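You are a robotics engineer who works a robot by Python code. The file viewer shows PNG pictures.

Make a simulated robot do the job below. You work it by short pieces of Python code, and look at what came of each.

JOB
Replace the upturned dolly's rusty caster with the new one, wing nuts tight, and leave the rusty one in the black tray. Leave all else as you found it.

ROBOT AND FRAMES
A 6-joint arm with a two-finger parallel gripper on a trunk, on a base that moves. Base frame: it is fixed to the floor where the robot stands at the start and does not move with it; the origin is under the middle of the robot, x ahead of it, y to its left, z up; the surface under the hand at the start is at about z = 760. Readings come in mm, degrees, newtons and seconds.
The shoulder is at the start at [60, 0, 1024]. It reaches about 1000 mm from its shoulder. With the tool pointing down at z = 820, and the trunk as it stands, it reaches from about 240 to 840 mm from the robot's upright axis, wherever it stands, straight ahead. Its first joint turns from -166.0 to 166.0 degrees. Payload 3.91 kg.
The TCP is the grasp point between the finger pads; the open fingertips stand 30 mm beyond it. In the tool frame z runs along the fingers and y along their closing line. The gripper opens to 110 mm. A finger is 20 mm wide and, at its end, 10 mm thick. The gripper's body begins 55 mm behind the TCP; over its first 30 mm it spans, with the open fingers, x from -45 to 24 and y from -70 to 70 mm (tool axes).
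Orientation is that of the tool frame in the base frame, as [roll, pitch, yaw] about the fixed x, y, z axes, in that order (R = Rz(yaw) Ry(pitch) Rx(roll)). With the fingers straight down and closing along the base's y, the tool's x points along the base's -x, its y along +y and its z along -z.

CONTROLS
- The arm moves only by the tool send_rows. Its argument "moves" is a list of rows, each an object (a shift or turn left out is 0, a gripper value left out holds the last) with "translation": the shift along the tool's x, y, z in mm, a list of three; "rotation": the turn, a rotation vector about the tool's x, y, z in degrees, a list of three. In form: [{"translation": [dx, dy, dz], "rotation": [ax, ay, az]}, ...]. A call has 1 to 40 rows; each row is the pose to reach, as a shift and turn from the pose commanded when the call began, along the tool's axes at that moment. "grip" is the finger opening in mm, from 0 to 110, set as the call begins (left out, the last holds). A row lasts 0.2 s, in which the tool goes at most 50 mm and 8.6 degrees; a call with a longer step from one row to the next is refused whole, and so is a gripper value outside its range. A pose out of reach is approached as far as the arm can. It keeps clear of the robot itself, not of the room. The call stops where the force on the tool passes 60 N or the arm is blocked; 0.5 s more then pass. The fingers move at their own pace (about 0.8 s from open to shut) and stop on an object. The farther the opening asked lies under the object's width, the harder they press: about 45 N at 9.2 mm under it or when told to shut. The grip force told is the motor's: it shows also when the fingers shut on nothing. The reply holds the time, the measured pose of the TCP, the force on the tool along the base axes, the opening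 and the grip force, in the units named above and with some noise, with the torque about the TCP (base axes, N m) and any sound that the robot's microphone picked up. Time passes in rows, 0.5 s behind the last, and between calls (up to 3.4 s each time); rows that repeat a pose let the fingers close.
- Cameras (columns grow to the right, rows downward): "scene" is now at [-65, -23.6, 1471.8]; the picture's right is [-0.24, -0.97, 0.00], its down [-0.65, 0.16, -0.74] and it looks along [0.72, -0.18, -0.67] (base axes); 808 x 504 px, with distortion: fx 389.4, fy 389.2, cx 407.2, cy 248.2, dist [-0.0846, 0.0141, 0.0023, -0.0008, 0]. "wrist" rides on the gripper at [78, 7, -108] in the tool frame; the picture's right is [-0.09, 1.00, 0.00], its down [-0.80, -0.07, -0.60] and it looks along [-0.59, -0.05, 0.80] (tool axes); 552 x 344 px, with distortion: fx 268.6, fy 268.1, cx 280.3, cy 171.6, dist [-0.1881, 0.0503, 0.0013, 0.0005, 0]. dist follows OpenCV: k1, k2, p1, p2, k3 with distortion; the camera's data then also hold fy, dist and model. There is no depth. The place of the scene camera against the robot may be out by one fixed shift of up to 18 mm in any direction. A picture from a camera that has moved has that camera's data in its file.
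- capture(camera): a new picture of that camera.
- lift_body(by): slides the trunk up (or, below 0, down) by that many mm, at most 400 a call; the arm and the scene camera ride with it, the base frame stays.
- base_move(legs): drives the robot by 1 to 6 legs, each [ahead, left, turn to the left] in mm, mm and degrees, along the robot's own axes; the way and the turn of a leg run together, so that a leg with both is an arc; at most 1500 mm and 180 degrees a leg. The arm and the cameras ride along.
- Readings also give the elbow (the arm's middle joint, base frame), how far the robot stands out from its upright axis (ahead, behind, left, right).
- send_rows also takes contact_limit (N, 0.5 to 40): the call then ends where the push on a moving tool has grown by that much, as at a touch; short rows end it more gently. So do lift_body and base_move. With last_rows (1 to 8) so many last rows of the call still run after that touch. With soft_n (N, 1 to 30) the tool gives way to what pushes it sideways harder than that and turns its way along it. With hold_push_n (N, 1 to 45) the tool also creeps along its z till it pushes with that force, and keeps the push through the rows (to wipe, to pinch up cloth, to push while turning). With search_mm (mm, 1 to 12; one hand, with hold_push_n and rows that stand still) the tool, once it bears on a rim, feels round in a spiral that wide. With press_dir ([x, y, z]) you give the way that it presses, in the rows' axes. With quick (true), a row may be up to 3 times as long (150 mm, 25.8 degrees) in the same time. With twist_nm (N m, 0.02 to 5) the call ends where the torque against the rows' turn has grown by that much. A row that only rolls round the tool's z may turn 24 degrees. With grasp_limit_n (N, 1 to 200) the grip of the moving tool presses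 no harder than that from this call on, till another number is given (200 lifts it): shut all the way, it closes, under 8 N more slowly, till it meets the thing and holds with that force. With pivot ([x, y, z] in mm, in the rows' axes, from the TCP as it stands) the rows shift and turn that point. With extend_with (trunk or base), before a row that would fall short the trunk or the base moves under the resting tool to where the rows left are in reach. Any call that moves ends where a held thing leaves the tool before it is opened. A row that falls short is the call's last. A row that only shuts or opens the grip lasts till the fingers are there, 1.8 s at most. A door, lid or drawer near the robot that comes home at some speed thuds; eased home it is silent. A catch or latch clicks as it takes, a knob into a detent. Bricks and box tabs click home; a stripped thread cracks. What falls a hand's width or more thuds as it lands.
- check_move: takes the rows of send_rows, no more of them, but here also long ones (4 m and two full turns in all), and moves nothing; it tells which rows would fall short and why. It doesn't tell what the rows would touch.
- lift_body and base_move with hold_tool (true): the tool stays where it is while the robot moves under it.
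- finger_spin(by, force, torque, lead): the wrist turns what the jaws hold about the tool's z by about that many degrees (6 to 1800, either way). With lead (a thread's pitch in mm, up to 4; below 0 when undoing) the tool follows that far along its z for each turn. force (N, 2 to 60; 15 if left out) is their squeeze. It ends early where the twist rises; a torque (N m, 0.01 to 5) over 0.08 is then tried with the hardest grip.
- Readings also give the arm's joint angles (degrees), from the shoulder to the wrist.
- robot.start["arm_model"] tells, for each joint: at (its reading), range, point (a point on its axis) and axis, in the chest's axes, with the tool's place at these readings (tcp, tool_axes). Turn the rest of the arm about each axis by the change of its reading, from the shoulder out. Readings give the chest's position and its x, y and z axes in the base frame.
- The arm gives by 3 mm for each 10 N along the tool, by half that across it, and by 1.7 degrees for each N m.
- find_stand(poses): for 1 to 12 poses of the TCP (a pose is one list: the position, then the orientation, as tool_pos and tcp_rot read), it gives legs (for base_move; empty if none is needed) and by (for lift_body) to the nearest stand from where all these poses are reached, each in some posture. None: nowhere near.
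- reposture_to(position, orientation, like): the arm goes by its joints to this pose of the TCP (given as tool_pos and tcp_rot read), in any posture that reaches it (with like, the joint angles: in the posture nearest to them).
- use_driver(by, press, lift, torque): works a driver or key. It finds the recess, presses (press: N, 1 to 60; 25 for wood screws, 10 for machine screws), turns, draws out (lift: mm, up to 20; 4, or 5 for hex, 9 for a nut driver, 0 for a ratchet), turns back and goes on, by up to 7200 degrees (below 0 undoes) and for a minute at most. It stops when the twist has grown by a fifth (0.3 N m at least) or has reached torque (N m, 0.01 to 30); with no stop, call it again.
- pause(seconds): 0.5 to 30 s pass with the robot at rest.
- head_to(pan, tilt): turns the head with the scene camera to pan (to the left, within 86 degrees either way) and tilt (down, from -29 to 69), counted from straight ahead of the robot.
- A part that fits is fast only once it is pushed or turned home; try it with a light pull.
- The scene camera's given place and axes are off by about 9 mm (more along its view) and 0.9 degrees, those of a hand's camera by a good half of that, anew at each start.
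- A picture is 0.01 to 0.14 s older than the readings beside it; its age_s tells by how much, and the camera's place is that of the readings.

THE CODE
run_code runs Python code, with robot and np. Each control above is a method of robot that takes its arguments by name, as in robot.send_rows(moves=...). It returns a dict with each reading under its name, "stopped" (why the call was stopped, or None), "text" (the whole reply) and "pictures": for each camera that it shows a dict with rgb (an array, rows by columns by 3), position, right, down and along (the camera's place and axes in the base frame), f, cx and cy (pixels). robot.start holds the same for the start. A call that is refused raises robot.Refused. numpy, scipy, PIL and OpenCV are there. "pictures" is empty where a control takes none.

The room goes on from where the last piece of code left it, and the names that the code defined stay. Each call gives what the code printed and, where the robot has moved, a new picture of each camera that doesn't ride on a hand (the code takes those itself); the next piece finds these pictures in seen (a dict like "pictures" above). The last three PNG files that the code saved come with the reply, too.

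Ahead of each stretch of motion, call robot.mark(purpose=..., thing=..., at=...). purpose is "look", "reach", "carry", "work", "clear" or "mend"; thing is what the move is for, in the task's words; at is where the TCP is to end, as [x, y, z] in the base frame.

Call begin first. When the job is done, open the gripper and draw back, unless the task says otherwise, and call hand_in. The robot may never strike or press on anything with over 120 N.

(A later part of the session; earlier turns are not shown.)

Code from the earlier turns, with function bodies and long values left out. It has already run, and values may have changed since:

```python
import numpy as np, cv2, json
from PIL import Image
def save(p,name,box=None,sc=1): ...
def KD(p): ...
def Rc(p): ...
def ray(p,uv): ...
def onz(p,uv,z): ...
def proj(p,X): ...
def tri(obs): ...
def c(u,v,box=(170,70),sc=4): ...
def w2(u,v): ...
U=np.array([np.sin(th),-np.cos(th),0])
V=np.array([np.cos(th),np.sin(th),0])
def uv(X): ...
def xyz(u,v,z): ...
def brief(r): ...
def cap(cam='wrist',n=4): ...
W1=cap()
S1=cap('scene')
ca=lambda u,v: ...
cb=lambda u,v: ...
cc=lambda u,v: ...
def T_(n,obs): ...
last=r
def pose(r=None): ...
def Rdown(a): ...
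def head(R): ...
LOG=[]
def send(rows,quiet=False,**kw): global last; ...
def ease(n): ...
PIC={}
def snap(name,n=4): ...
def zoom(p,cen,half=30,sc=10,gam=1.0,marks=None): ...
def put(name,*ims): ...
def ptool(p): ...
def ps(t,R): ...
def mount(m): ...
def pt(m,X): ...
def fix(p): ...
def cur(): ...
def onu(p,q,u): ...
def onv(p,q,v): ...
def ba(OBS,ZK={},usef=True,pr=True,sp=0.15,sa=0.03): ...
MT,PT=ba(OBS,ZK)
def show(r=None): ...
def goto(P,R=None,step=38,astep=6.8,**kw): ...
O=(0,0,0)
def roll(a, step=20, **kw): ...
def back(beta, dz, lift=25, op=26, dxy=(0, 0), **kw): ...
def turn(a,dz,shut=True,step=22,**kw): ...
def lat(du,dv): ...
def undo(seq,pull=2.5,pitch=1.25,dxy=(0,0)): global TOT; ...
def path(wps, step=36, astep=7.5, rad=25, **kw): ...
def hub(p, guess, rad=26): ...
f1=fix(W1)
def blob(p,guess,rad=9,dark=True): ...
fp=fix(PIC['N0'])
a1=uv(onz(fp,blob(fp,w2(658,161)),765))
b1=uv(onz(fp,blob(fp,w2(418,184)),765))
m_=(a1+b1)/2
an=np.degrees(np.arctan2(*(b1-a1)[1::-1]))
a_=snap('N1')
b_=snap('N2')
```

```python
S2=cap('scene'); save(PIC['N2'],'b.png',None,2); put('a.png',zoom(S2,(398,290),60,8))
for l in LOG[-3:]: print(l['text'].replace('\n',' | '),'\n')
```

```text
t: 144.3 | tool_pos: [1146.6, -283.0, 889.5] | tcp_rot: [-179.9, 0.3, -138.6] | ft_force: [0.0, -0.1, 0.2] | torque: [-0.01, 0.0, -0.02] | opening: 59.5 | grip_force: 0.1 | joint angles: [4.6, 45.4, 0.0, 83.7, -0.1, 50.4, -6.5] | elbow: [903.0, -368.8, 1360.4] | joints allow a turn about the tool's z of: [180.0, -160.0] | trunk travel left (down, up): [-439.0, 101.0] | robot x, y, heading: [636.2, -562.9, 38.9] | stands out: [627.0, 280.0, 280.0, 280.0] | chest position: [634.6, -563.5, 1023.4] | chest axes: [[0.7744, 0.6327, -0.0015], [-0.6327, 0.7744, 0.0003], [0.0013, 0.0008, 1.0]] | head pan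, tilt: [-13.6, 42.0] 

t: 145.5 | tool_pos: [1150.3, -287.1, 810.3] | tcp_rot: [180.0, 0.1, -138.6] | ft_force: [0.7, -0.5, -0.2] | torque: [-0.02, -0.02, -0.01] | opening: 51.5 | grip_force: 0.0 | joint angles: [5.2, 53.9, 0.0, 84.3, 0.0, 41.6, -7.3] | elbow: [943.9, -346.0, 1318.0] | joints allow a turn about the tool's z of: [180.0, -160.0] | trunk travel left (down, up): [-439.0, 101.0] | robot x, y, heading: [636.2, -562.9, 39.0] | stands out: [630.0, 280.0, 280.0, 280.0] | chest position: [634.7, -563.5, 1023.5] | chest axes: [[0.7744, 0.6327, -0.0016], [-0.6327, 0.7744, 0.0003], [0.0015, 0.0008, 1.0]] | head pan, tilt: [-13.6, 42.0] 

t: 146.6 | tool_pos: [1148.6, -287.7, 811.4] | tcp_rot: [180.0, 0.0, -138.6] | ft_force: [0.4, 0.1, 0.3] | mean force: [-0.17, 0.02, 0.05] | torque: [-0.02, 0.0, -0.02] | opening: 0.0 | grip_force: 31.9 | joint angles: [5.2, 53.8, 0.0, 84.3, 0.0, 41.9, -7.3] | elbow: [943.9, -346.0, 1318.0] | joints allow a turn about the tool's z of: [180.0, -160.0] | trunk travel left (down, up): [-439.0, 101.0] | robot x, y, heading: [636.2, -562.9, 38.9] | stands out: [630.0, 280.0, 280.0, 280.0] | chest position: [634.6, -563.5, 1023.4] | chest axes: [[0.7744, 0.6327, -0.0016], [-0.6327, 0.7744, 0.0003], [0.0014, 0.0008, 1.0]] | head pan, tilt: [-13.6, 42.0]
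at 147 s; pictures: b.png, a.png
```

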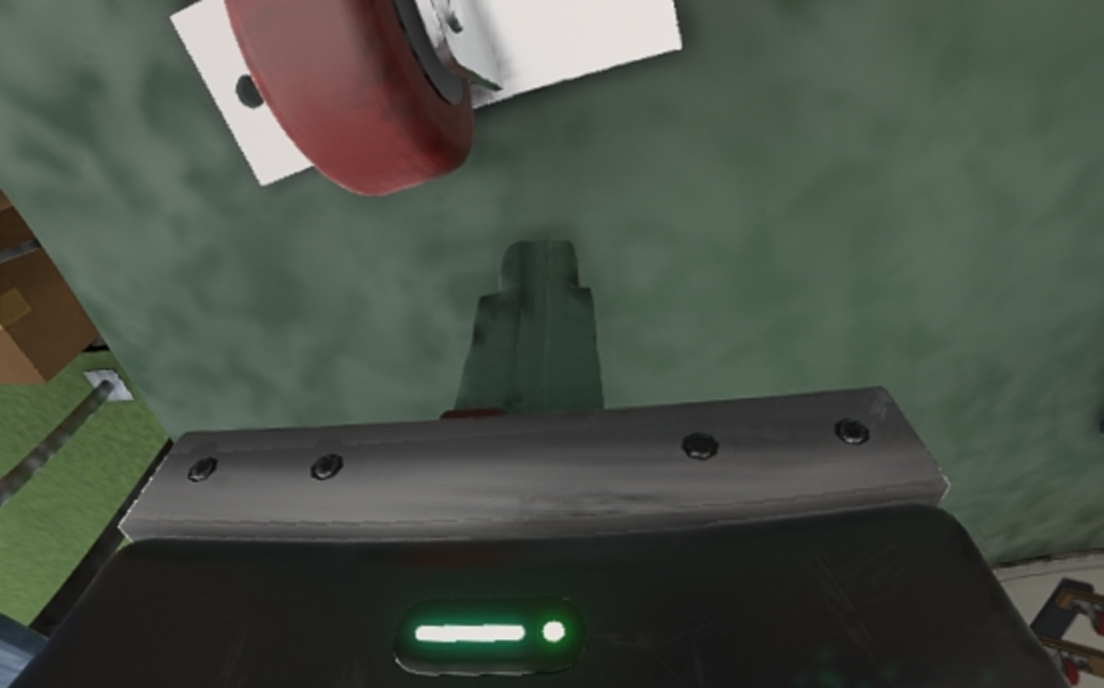

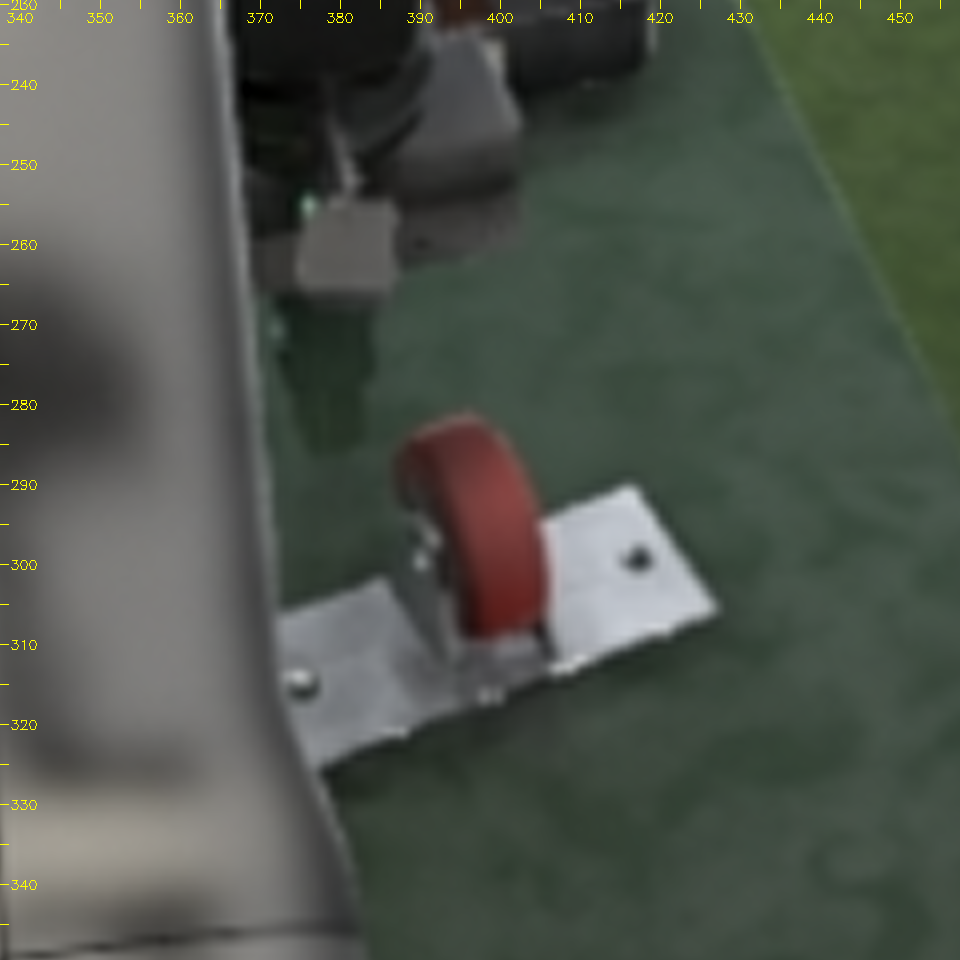

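```python
fp=fix(PIC['N2']); fl,fr,nr=[uv(onz(fp,w2(*q),765)) for q in[(682,49),(262,186),(171,18)]]
m_=(fl+nr)/2; an=np.degrees(np.arctan2(*(fr-fl)[1::-1])); print(fl,fr,nr,m_,an,np.linalg.norm(fr-fl),np.linalg.norm(fr-nr),uv(onz(S2,(375,315),765)),uv(onz(S2,(417.2,299.2),765)))
nrm=np.array([-np.sin(np.radians(an)),np.cos(np.radians(an))])
robot.mark(purpose='mend',thing='new caster',at=xyz(m_[0],m_[1],811.5).tolist())
q=m_[:2]+55*nrm
goto(xyz(q[0],q[1],815),Rdown(-90+an),step=10,astep=4,grip=60); save(snap('N3'),'b.png',None,2)
```

```text
[924.77 630.03 765.  ] [1053.83  656.33  765.  ] [1064.55  604.17  765.  ] [994.66 617.1  765.  ] 11.519649666045998 131.71595034919275 53.25286504265949 [937.37 604.48 765.  ] [1043.28  624.82  765.  ]
t 147.6 stop  | [982.36 669.62 813.41] hd -78.56 lean [-0.07  0.  ] F [-0.01  0.14  0.1 ] T [-0.03, 0.0, -0.01] op 60.2 gf 0.1 j7 -20.1
at 148 s; pictures: scene, b.png
```

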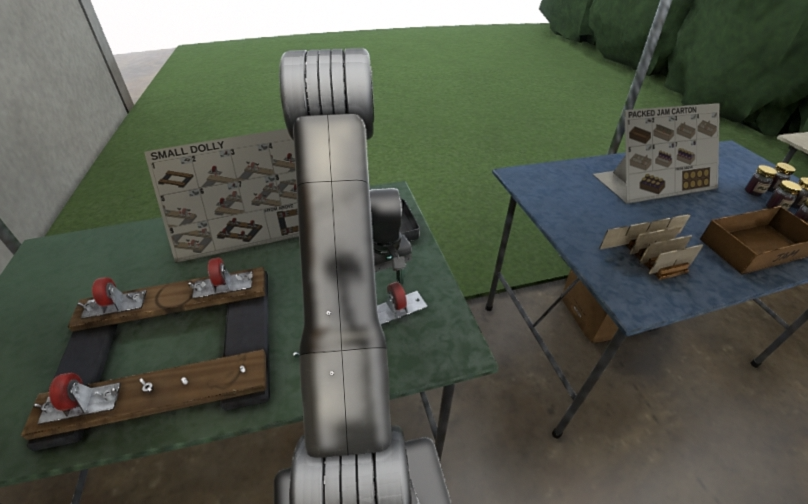

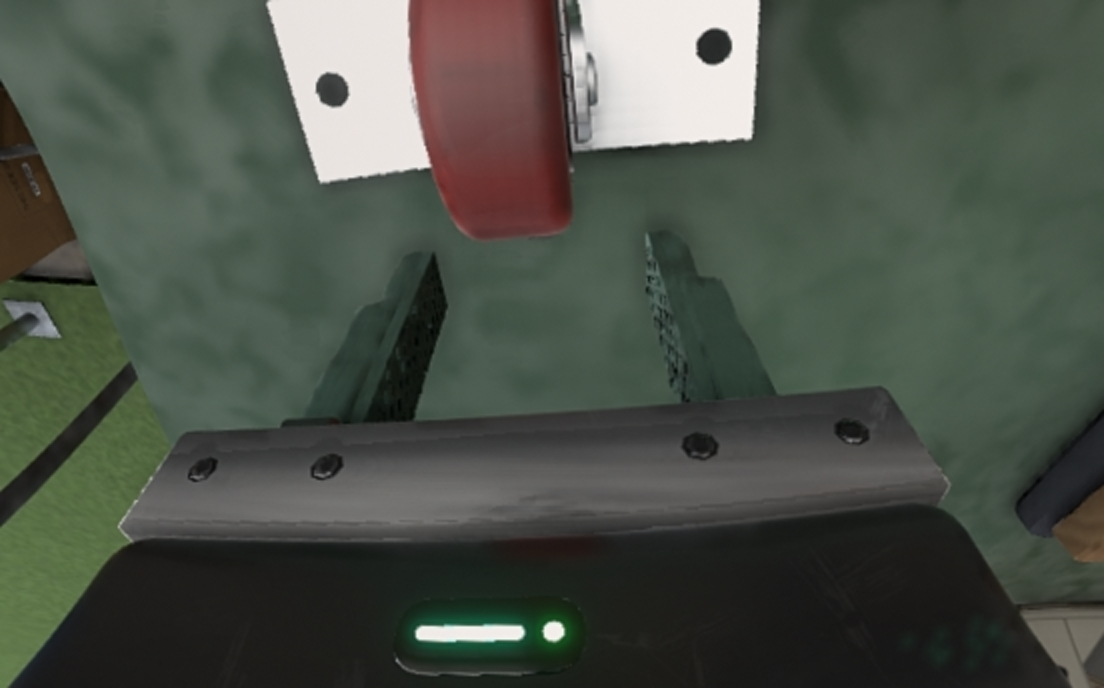

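```python
fp=fix(PIC['N3']); a1=uv(onz(fp,blob(fp,w2(714,46),12),765)); b1=uv(onz(fp,blob(fp,w2(332,90),12),765)); m_=(a1+b1)/2; an=np.degrees(np.arctan2(*(b1-a1)[1::-1])); print(a1,b1,m_,an,np.linalg.norm(a1-b1))
robot.mark(purpose='reach',thing='new caster',at=xyz(m_[0],m_[1],811).tolist())
goto(xyz(m_[0],m_[1],810),Rdown(-90+an),step=16,grip=54); a_=snap('N4')
col=a_['rgb'][130:170,255:280].mean((0,1)); print(col)
if col[0]>1.3*col[1]: send([(O,O)],grip=0)
b_=snap('N5')
Image.fromarray(np.vstack([zoom(p,(272,130),125,5,0.7)[330:800] for p in(a_,b_,PIC['R3'])])).save('a.png')
```

```text
[941.84 603.86 765.  ] [1047.31  625.55  765.  ] [994.58 614.71 765.  ] 11.61959947411617 107.68056157679631
t 148.8 stop  | [996.28 616.43 808.82] hd -78.63 lean [-0.02  0.38] F [0.15 0.79 0.7 ] T [0.0, -0.01, 0.01] op 54.2 gf 0.0 j7 -22.7 
[126.21  78.18  76.02]
t 150.0 stop  | [995.29 616.64 809.97] hd -78.24 lean [-0.04  0.12] F [-0.36  0.04  0.6 ] T [-0.02, -0.03, 0.02] op 33.9 gf 45.5 j7 -23.0 {'mean force': [0.25, -0.25, 0.23]}
at 150 s; pictures: scene, a.png
```

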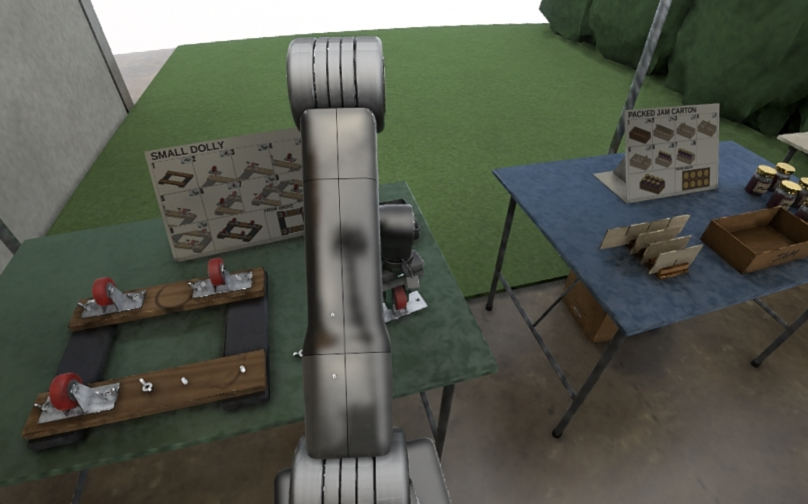

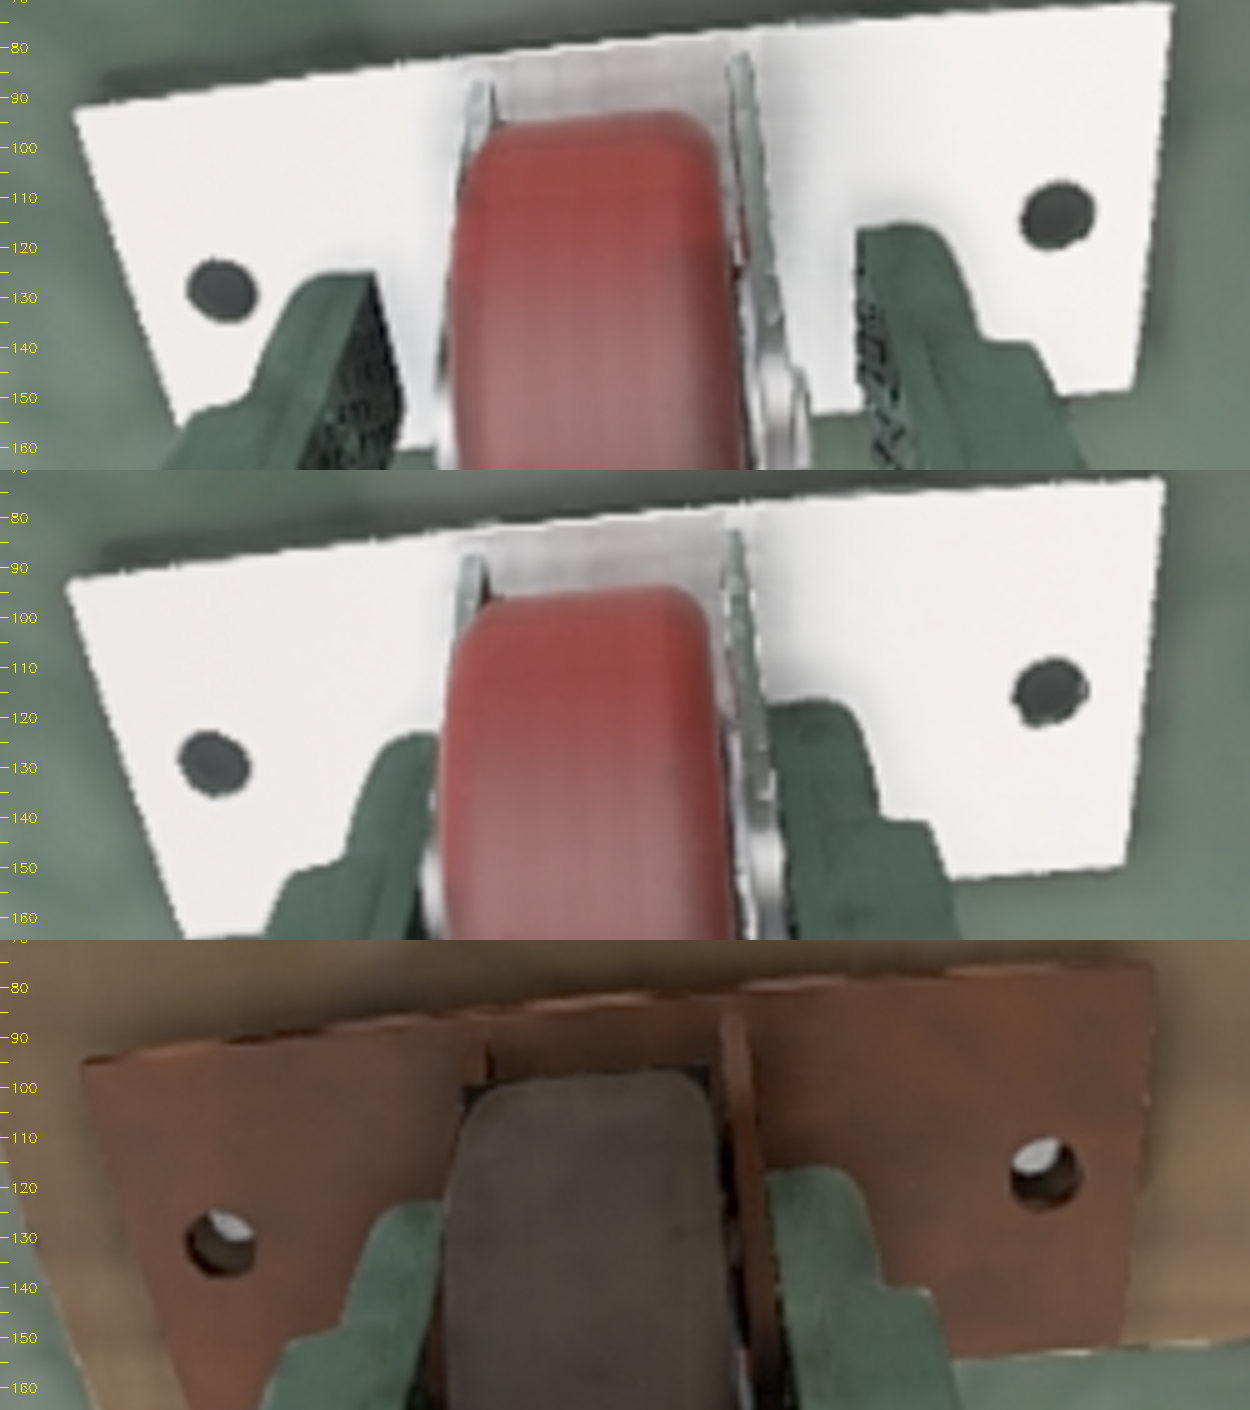

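```python
robot.mark(purpose='carry',thing='new caster',at=xyz(602,503,853.5).tolist())
path([(985,612,865,-79),(800,570,895,-84),(602,533,882,-89.3)],step=36,rad=25)
b_=snap('N6'); save(b_,'b.png',None,2)
Image.fromarray(zoom(b_,(272,130),110,6,0.7)[150:900]).save('a.png')
```

```text
t 154.0 stop  | [601.73 532.97 881.41] hd -89.38 lean [ 0.25 -0.16] F [-0.03  0.42 -2.3 ] T [0.03, 0.02, 0.01] op 33.9 gf 44.5 j7 42.2
at 154 s; pictures: scene, b.png, a.png
```

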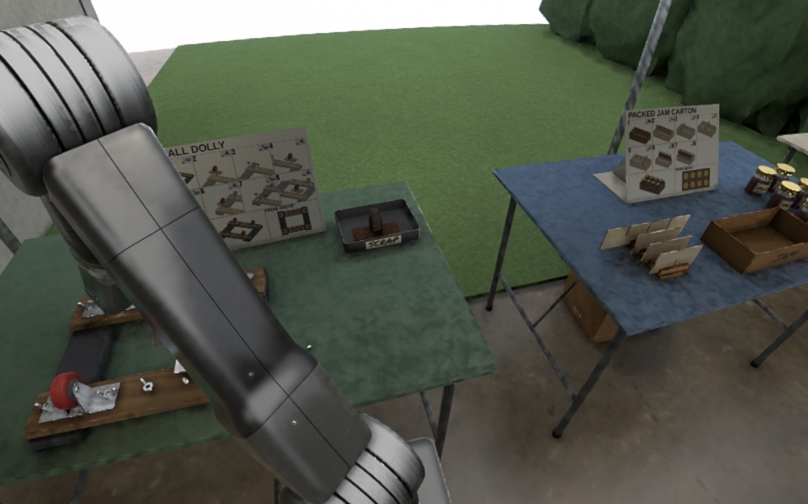

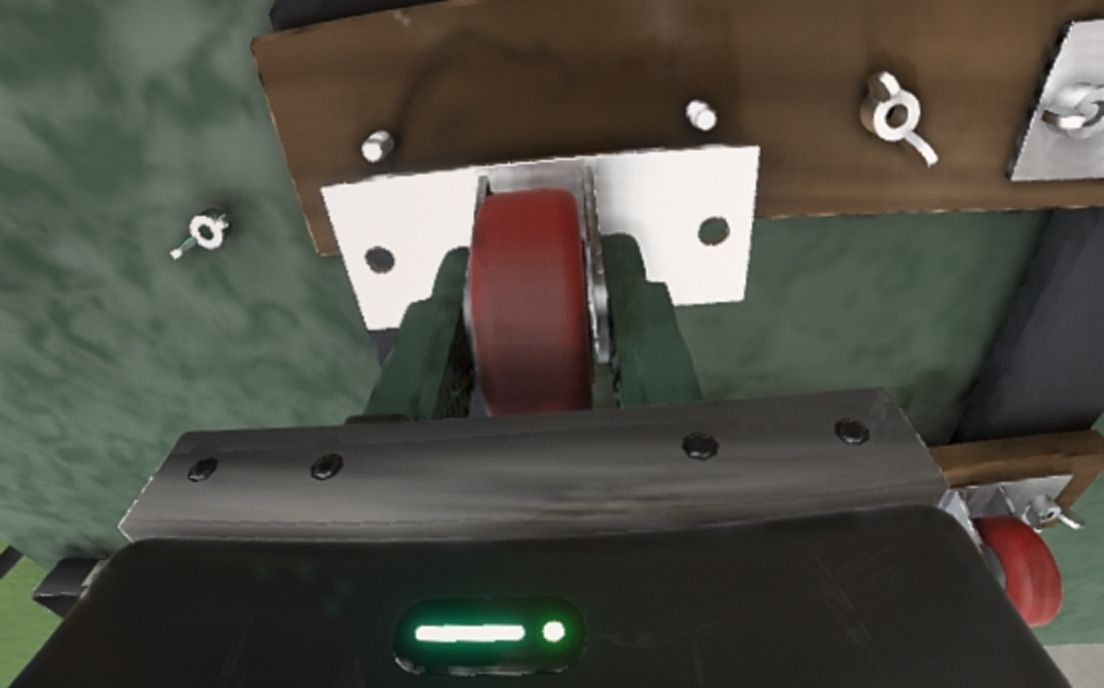

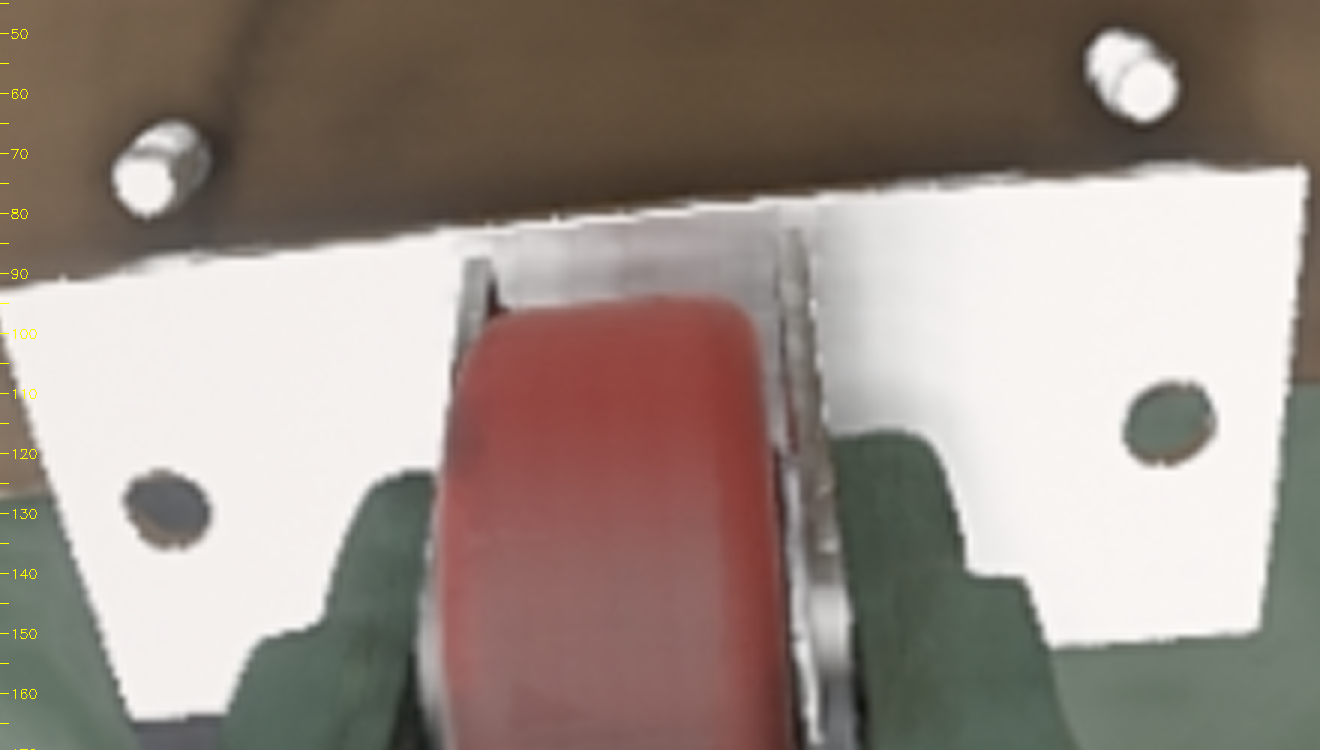

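```python
def tray_(q,z):
    t,R=mount(MT); p={'position':t,'right':R[:,0],'down':R[:,1],'along':R[:,2],**{k:W1[k] for k in('f','fy','cx','cy','dist')}}
    return onz(p,q,z)
from scipy.optimize import brentq
def pair(qa,qb,L=109.):
    z=brentq(lambda z:np.linalg.norm(tray_(qa,z)-tray_(qb,z))-L,0,200); a,b=tray_(qa,z),tray_(qb,z)
    return (a+b)/2,np.degrees(np.arctan2(-(a-b)[0],(a-b)[1]))
p=PIC['N6']; ha,hb=blob(p,(356.4,115),12),blob(p,(189.5,129.3),12); print(ha,hb)
for L in(108,109,110):
    print(L,'holes',pair(ha,hb,L),'studs',pair((352.6,59.6),(185.6,75.3),L),'R0',pair((337.5,82.5),(211,93.7),L),'R1',pair((359.3,124.7),(187,139.6),L),'rustyholes',pair((355.8,117.2),(190.7,131.2),L))
```

```text
[356.39 115.16] [189.51 129.51]
108 holes (array([ 1.41,  0.06, 46.06]), np.float64(0.1069341533870221)) studs (array([32.63,  0.57, 63.31]), np.float64(0.29319029455641)) R0 (array([  2.29,   0.24, 111.98]), np.float64(0.26328263784896194)) R1 (array([-1.37, -0.02, 37.71]), np.float64(-0.05148791949379566)) rustyholes (array([-0.48,  0.06, 47.18]), np.float64(0.15150979300197914))
109 holes (array([ 0.74, -0.05, 47.5 ]), np.float64(0.10693415338701517)) studs (array([32.25,  0.46, 64.91]), np.float64(0.2931902945564087)) R0 (array([  1.63,   0.13, 114.02]), np.float64(0.2632826378489584)) R1 (array([-2.07, -0.13, 39.07]), np.float64(-0.05148791949378044)) rustyholes (array([-1.16, -0.05, 48.63]), np.float64(0.1515097930019951))
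110 holes (array([ 0.07, -0.16, 48.93]), np.float64(0.10693415338702318)) studs (array([31.88,  0.36, 66.5 ]), np.float64(0.29319029455641116)) R0 (array([  0.97,   0.02, 116.07]), np.float64(0.26328263784896233)) R1 (array([-2.76, -0.24, 40.43]), np.float64(-0.051487919493787705)) rustyholes (array([-1.85, -0.17, 50.07]), np.float64(0.1515097930019886))
at 154 s; pictures: none, as the robot has not moved
```

```python
d=np.array([31.3,0.5,11.])
send([(d*s,(0,0,0.2*s)) for s in ease(4)])
b_=snap('N7')
pr=pt(MT,[(1.4-0.1,54.06,52.3),(1.4+0.1,-53.94,52.3)]); print(pr)
put('a.png',zoom(b_,(190,128),20,16,1.3,marks=pr[1]),zoom(b_,(356,114),20,16,1.3,marks=pr[0]))
```

```text
t 155.3 stop  | [603.39 501.45 869.85] hd -89.41 lean [ 0.24 -0.13] F [ 0.05 -0.71 -3.4 ] T [-0.01, 0.01, 0.0] op 33.9 gf 45.4 j7 45.1 
[[354.08 111.27]
 [192.07 125.31]]
at 155 s; pictures: scene, a.png
```

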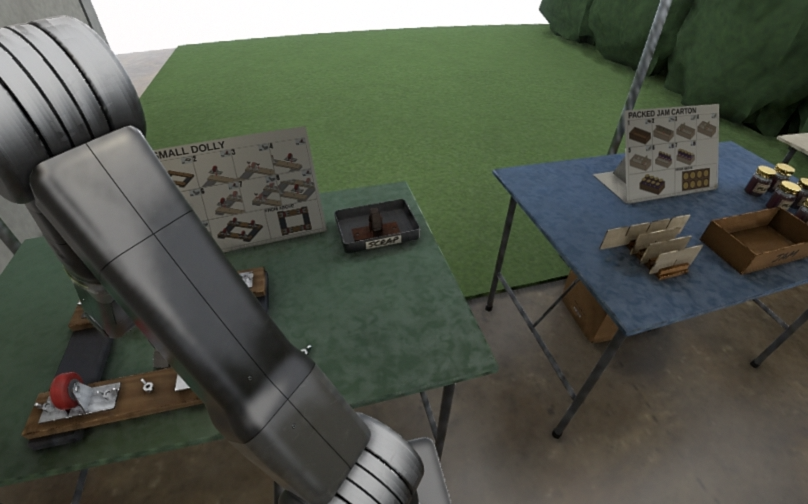

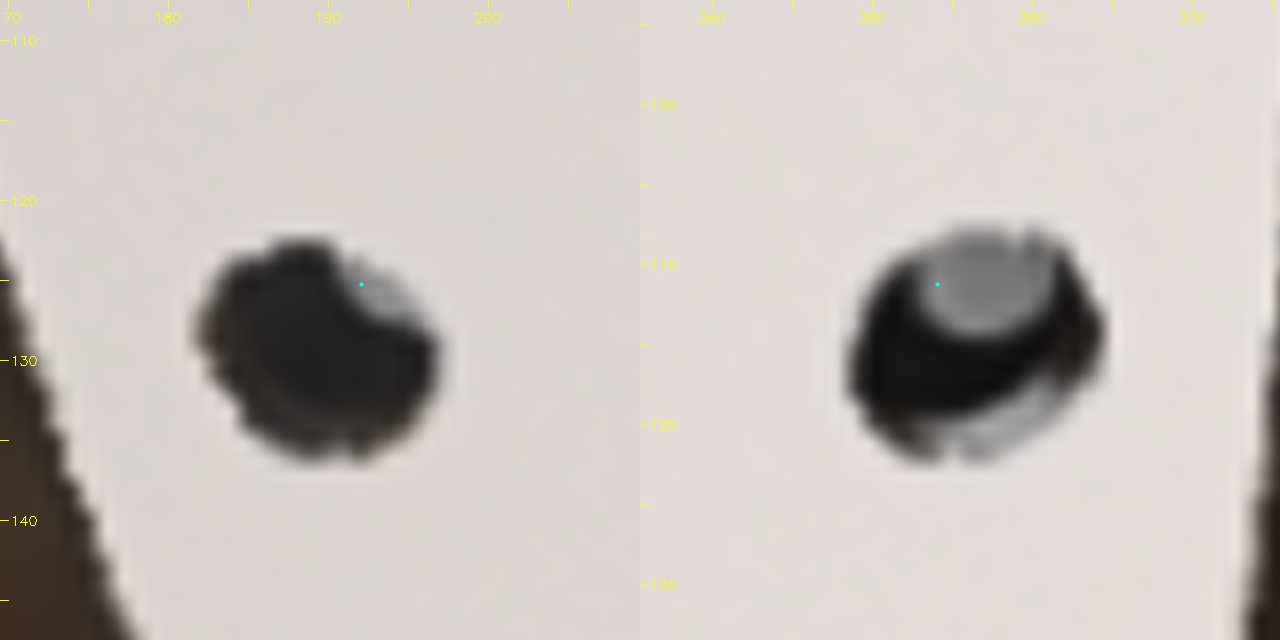

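```python
print(pair((357.1,110.3),(194.9,123.5),108))
send([((0.7,1.9,0.5),O)]+[((0.7,1.9,z),O) for z in np.arange(1.5,22,1.5)],contact_limit=7)
b_=snap('N8')
put('a.png',zoom(b_,(190,128),20,16,1.3),zoom(b_,(356,114),20,16,1.3)); save(b_,'b.png',None,2)
```

```text
(array([ 2.  ,  2.18, 52.8 ]), np.float64(0.3918801133824347))
t 158.6 stop stopped in row 14: the force on the tool changed by as much as was asked; t | [600.35 502.17 854.72] hd -89.27 lean [0.05 0.23] F [-0.22  0.05 -1.2 ] T [0.05, -0.02, -0.05] op 33.9 gf 44.6 j7 45.5
at 159 s; pictures: scene, a.png, b.png
```

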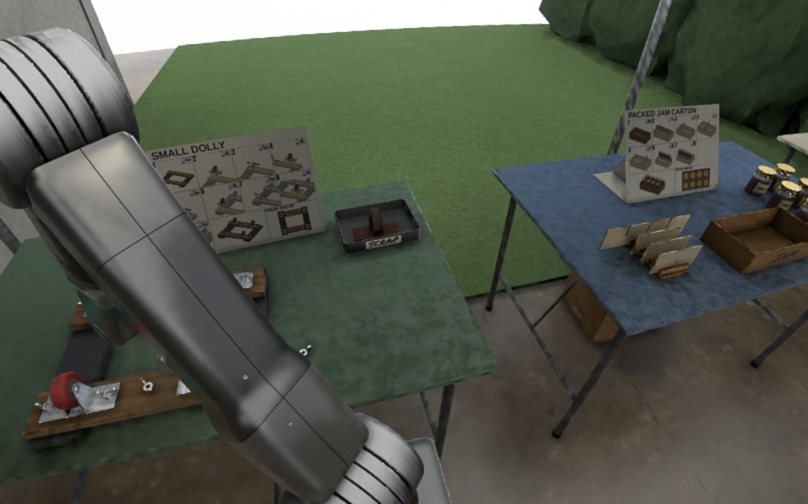

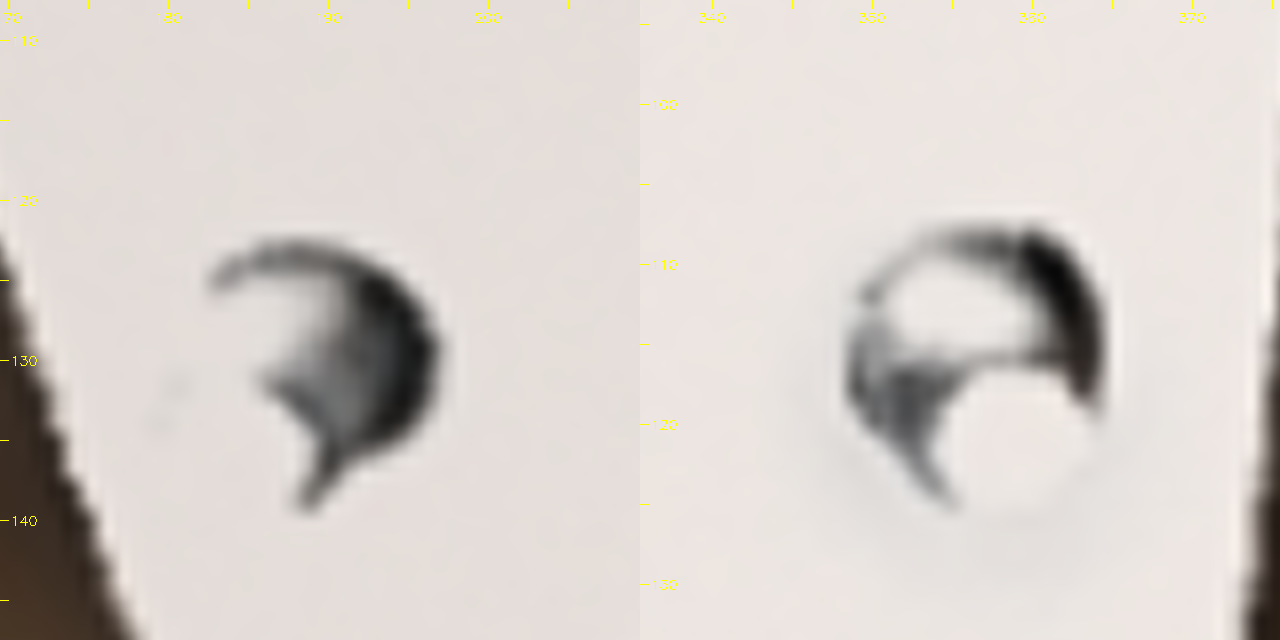

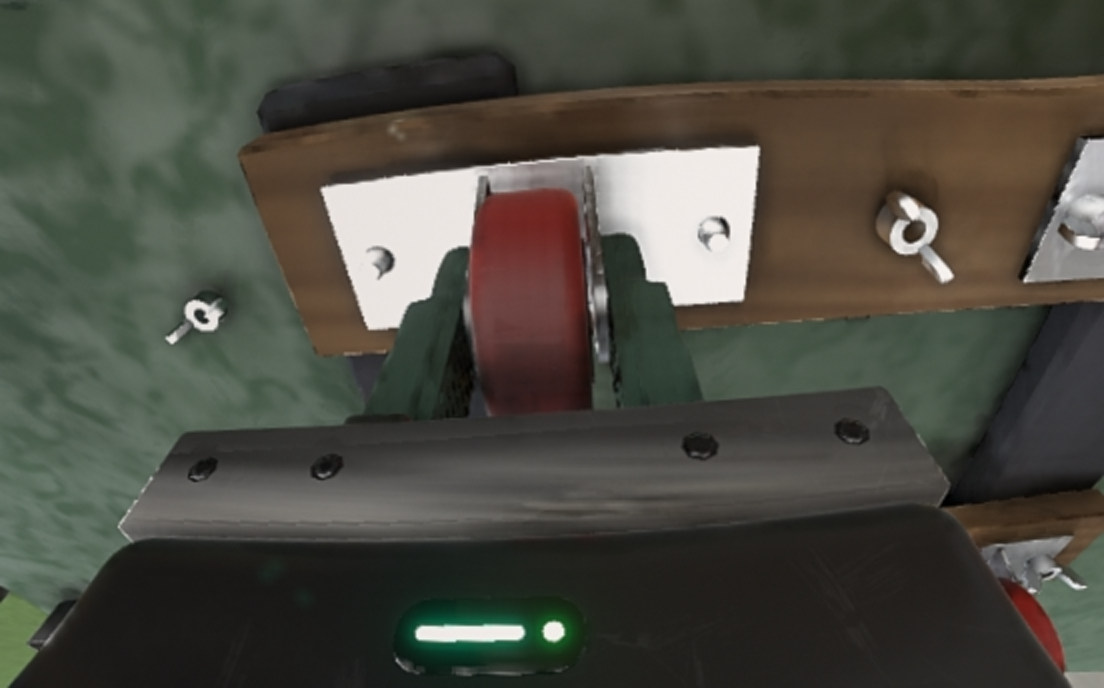

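```python
robot.mark(purpose='clear',thing='new caster',at=xyz(601,502,922).tolist())
send([(O,O)],grip=50); snap('N9')
robot.mark(purpose='reach',thing='left wing nut',at=xyz(478,500.4,837.5).tolist())
path([(600.5,502,928,-89.3),(485,500.5,925,110),(478,500.5,880,130),(478,500.5,860,130)],step=26,astep=21,rad=16,quick=True)
b_=snap('A1'); save(b_,'b.png',None,2)
hb=hub(b_,(270,126)); print(hb,uv(onz(fix(b_),hb,815.3)))
put('a.png',zoom(b_,(270,130),50,6,0.7,marks=[hb]))
```

```text
t 159.5 stop  | [600.27 501.66 854.56] hd -89.25 lean [0.07 0.19] F [-1.   -0.86 -0.4 ] T [-0.01, 0.0, 0.0] op 49.4 gf 0.1 j7 45.5 {'mean force': [0.42, 0.08, 0.41]}
t 163.0 stop  | [478.91 501.15 862.09] hd 129.65 lean [ 0.13 -0.34] F [-0.52  0.31 -0.1 ] T [-0.01, 0.01, -0.01] op 49.4 gf 0.1 j7 -164.4 
[270.45 123.47] [478.67 500.25 815.3 ]
at 163 s; pictures: scene, b.png, a.png
```

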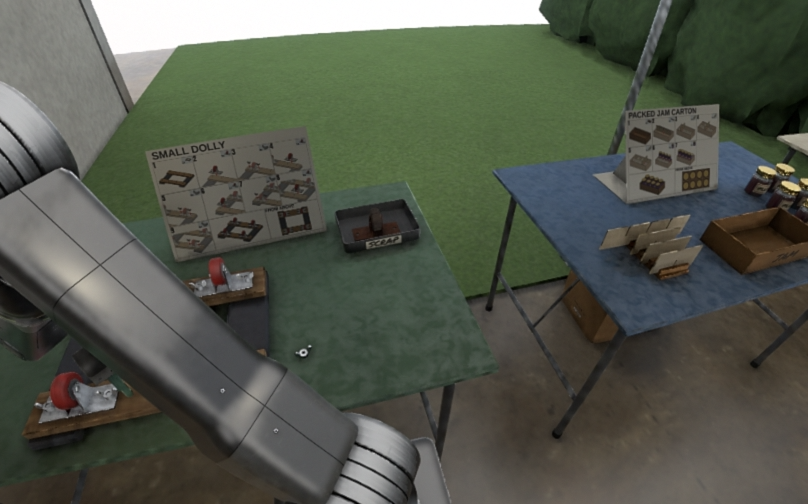

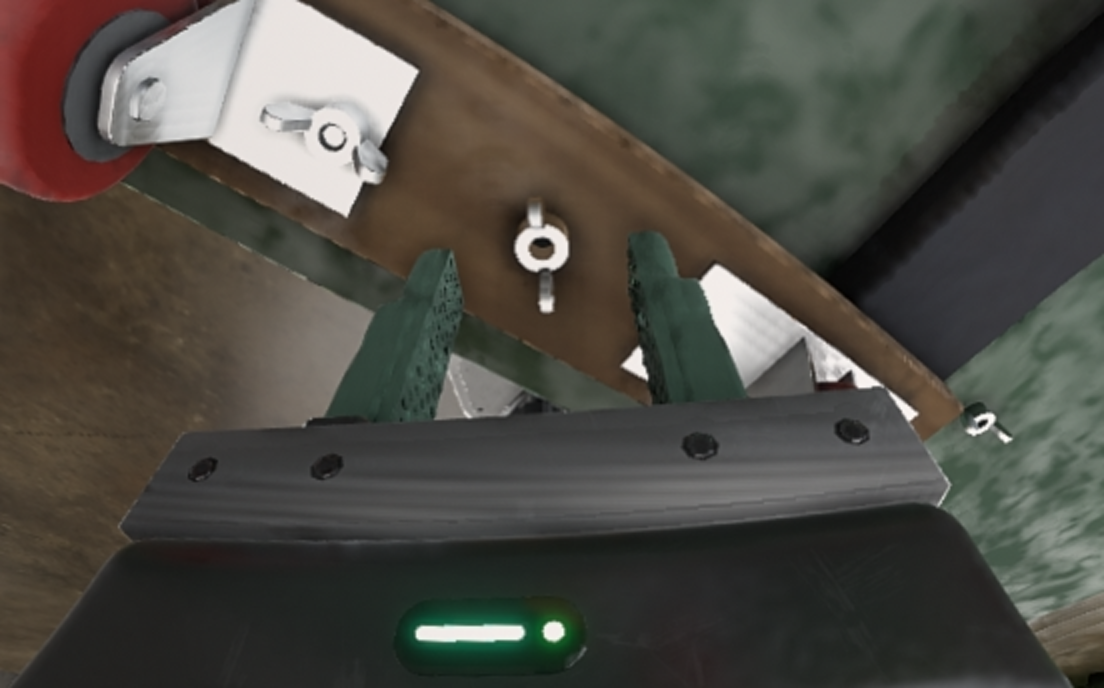

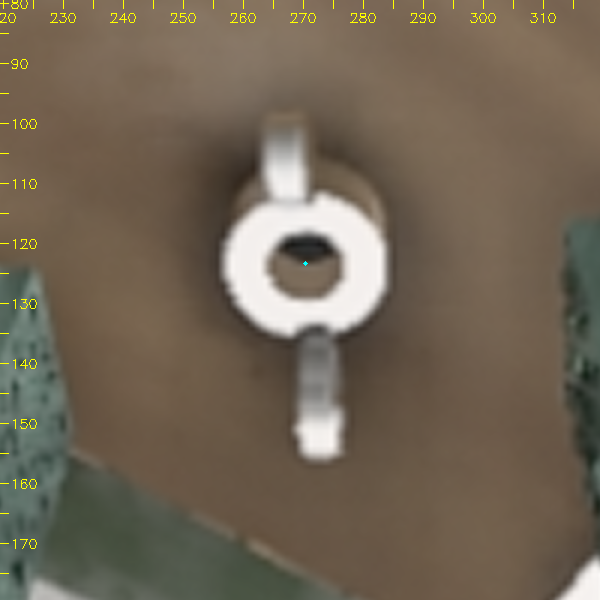

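```python
goto(xyz(478.6,500.3,838.3),Rdown(130),step=9,grip=26); a_=snap('A2'); hb=hub(a_,(270,141)); print(hb,tray_(hb,22.3))
if np.abs(hb-[270.4,142]).max()<2.2: send([(O,O)],grip=0)
b_=snap('A3')
put('a.png',*[zoom(p,(270,140),40,6,0.7,marks=[(270.4,141.5)]) for p in (a_,b_,PIC['A_park1'])])
```

```text
t 164.0 stop  | [478.12 499.92 836.51] hd 130.11 lean [-0.1  0.1] F [-0.51  0.17 -0.1 ] T [-0.01, 0.02, 0.0] op 25.7 gf 0.0 j7 -164.2 
[270.99 142.06] [-0.11  0.35 22.3 ]
t 164.8 stop  | [477.2  499.09 835.68] hd 130.15 lean [-0.   0.1] F [-0.84 -1.13 -0.2 ] T [-0.02, -0.01, -0.01] op 14.6 gf 44.5 j7 -164.1 {'mean force': [0.12, 0.02, -0.42]}
at 165 s; pictures: scene, a.png
```

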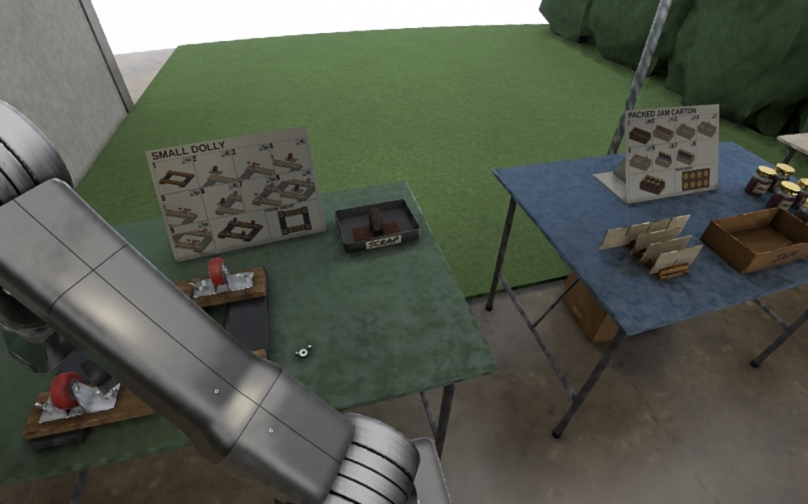

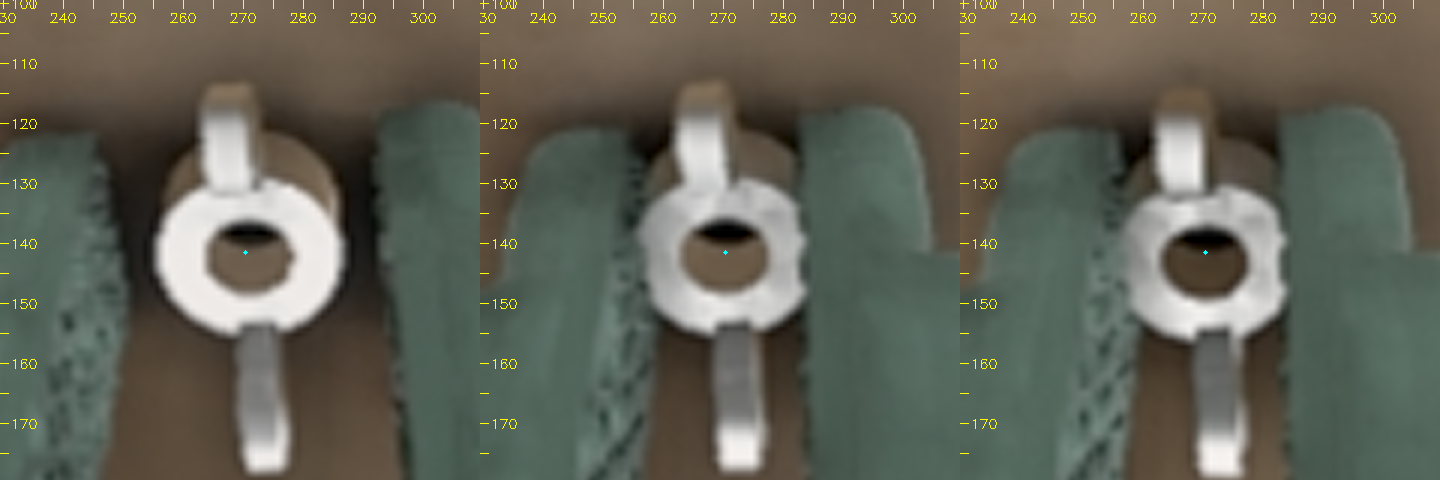

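```python
robot.mark(purpose='carry',thing='left wing nut',at=xyz(547,500,849).tolist())
path([(484,500,860,130),(540,500,861,130),(547,500,855,130)],step=18,rad=8)
b_=snap('A4')
put('a.png',zoom(b_,(280,125),65,5,1.0),zoom(PIC['A_off'],(280,125),65,5,0.7))
Image.fromarray(zoom(PIC['N9'],(272,130),120,6,1.5)[300:1000]).save('b.png')
```

```text
t 166.7 stop  | [548.   500.88 857.47] hd 130.17 lean [-0.01  0.11] F [ 0.77  0.13 -0.1 ] T [0.0, -0.03, 0.05] op 14.6 gf 45.1 j7 -169.5
at 167 s; pictures: scene, a.png, b.png
```

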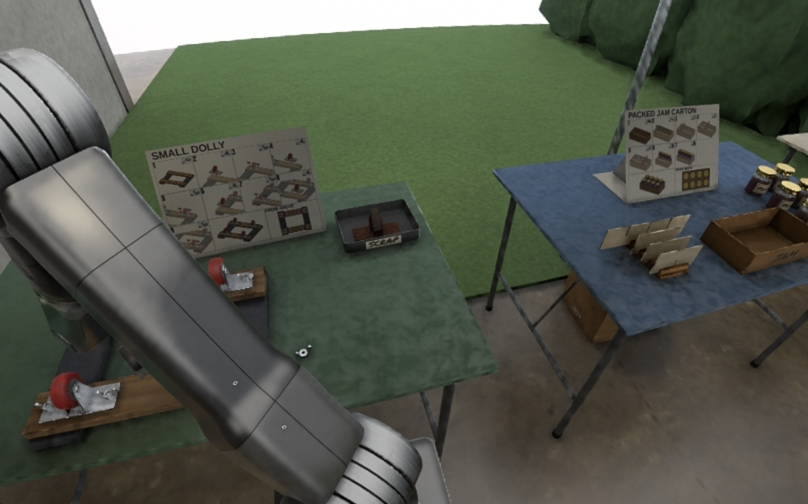

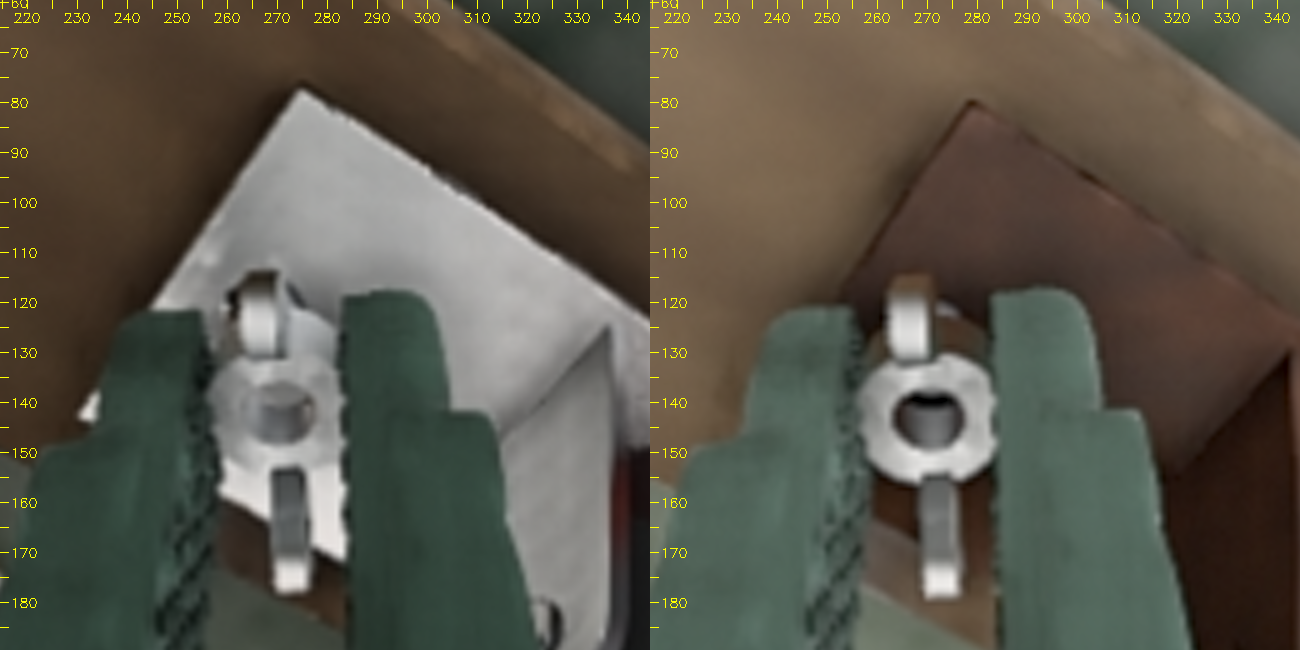

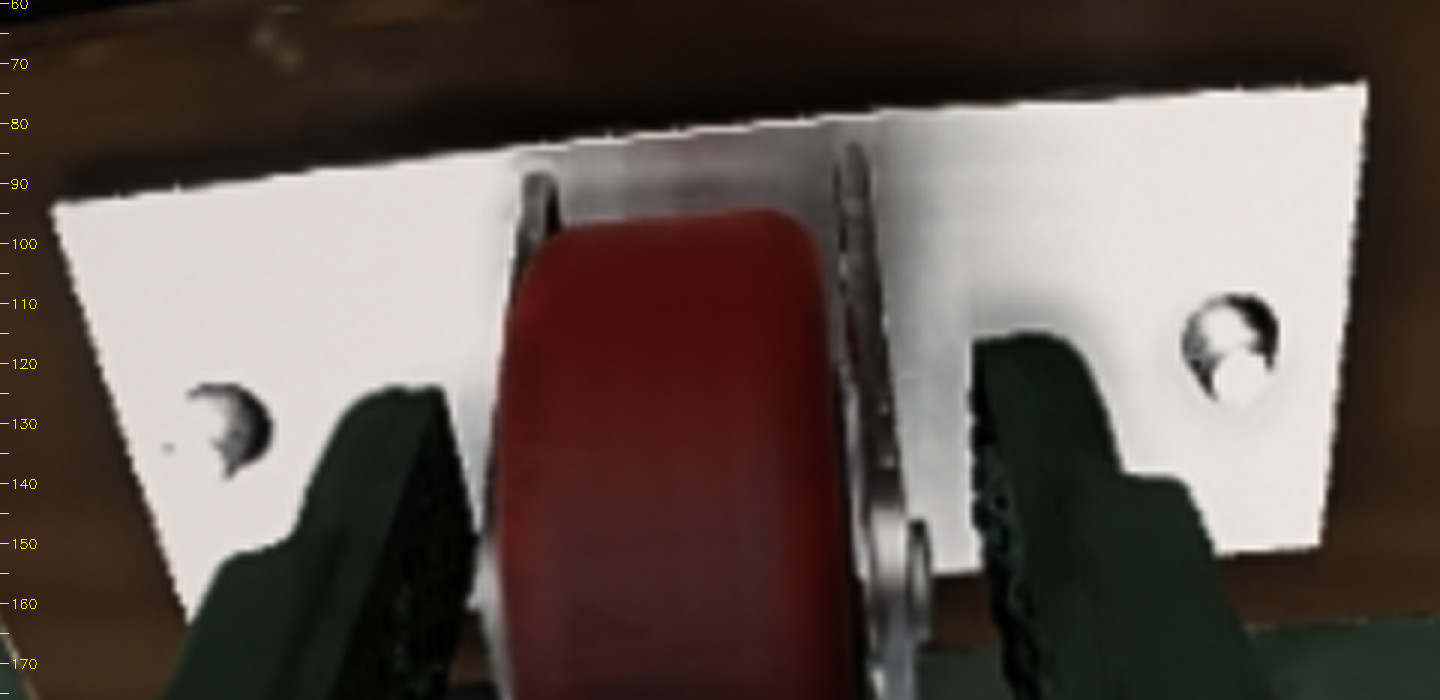

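```python
zp=46.3
cn,cf=tray_((379.7,73.0),zp),tray_((371.7,150.6),zp); bn=tray_((160.2,93.5),zp); sa_,sb_=tray_((358.6,121.8),zp-9),tray_((184.3,136.5),zp-9)
print(cn,cf,bn,sa_,sb_,pair((358.6,121.8),(184.3,136.5),108))
eu=(bn-cn)/np.linalg.norm(bn-cn); ev=np.array([eu[1],-eu[0],0]); print(eu,ev)
rel=lambda a,b:np.array([(a-b)@eu,(a-b)@ev])
print('A from far',rel(sa_,cf),'A from near',rel(sa_,cn),'B from nearR',rel(sb_,bn),'W',rel(cf,cn),'L',rel(bn,cn))
t,R=ptool(PIC['A4']); a=np.radians(0.7); uu=R.T@(U*np.cos(a)+V*np.sin(a)); vv=R.T@(V*np.cos(a)-U*np.sin(a))
for z in(46,47.5,49):
    f_,n_=tray_((275,77.3),z),tray_((230.3,142.8),z)
    print(z,np.linalg.norm(f_-n_),f_+rel(sa_,cf)@[uu,vv],n_+rel(sa_,cn)@[uu,vv])
put('a.png',zoom(PIC['A4'],(262,112),40,12,1.0))
```

```text
[27.75 66.99 46.3 ] [-26.32  66.64  46.3 ] [ 28.16 -66.18  46.3 ] [ 0.88 53.31 37.3 ] [  1.17 -54.96  37.3 ] (array([ 1.21, -0.79, 36.94]), np.float64(0.15169071531455203))
[ 0. -1. -0.] [-1. -0.  0.]
A from far [ 13.41 -27.17] A from near [13.6  26.91] B from nearR [-11.3   26.95] W [ 0.19 54.08] L [133.17  -0.  ]
46 53.17429991790413 [-0.01 -1.6  45.95] [ 0.85 -1.22 46.05]
47.5 53.6889493092243 [-0.43 -1.67 47.45] [ 0.03 -1.62 47.55]
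49 54.20359870054449 [-0.86 -1.73 48.95] [-0.79 -2.02 49.05]
at 167 s; pictures: a.png
```

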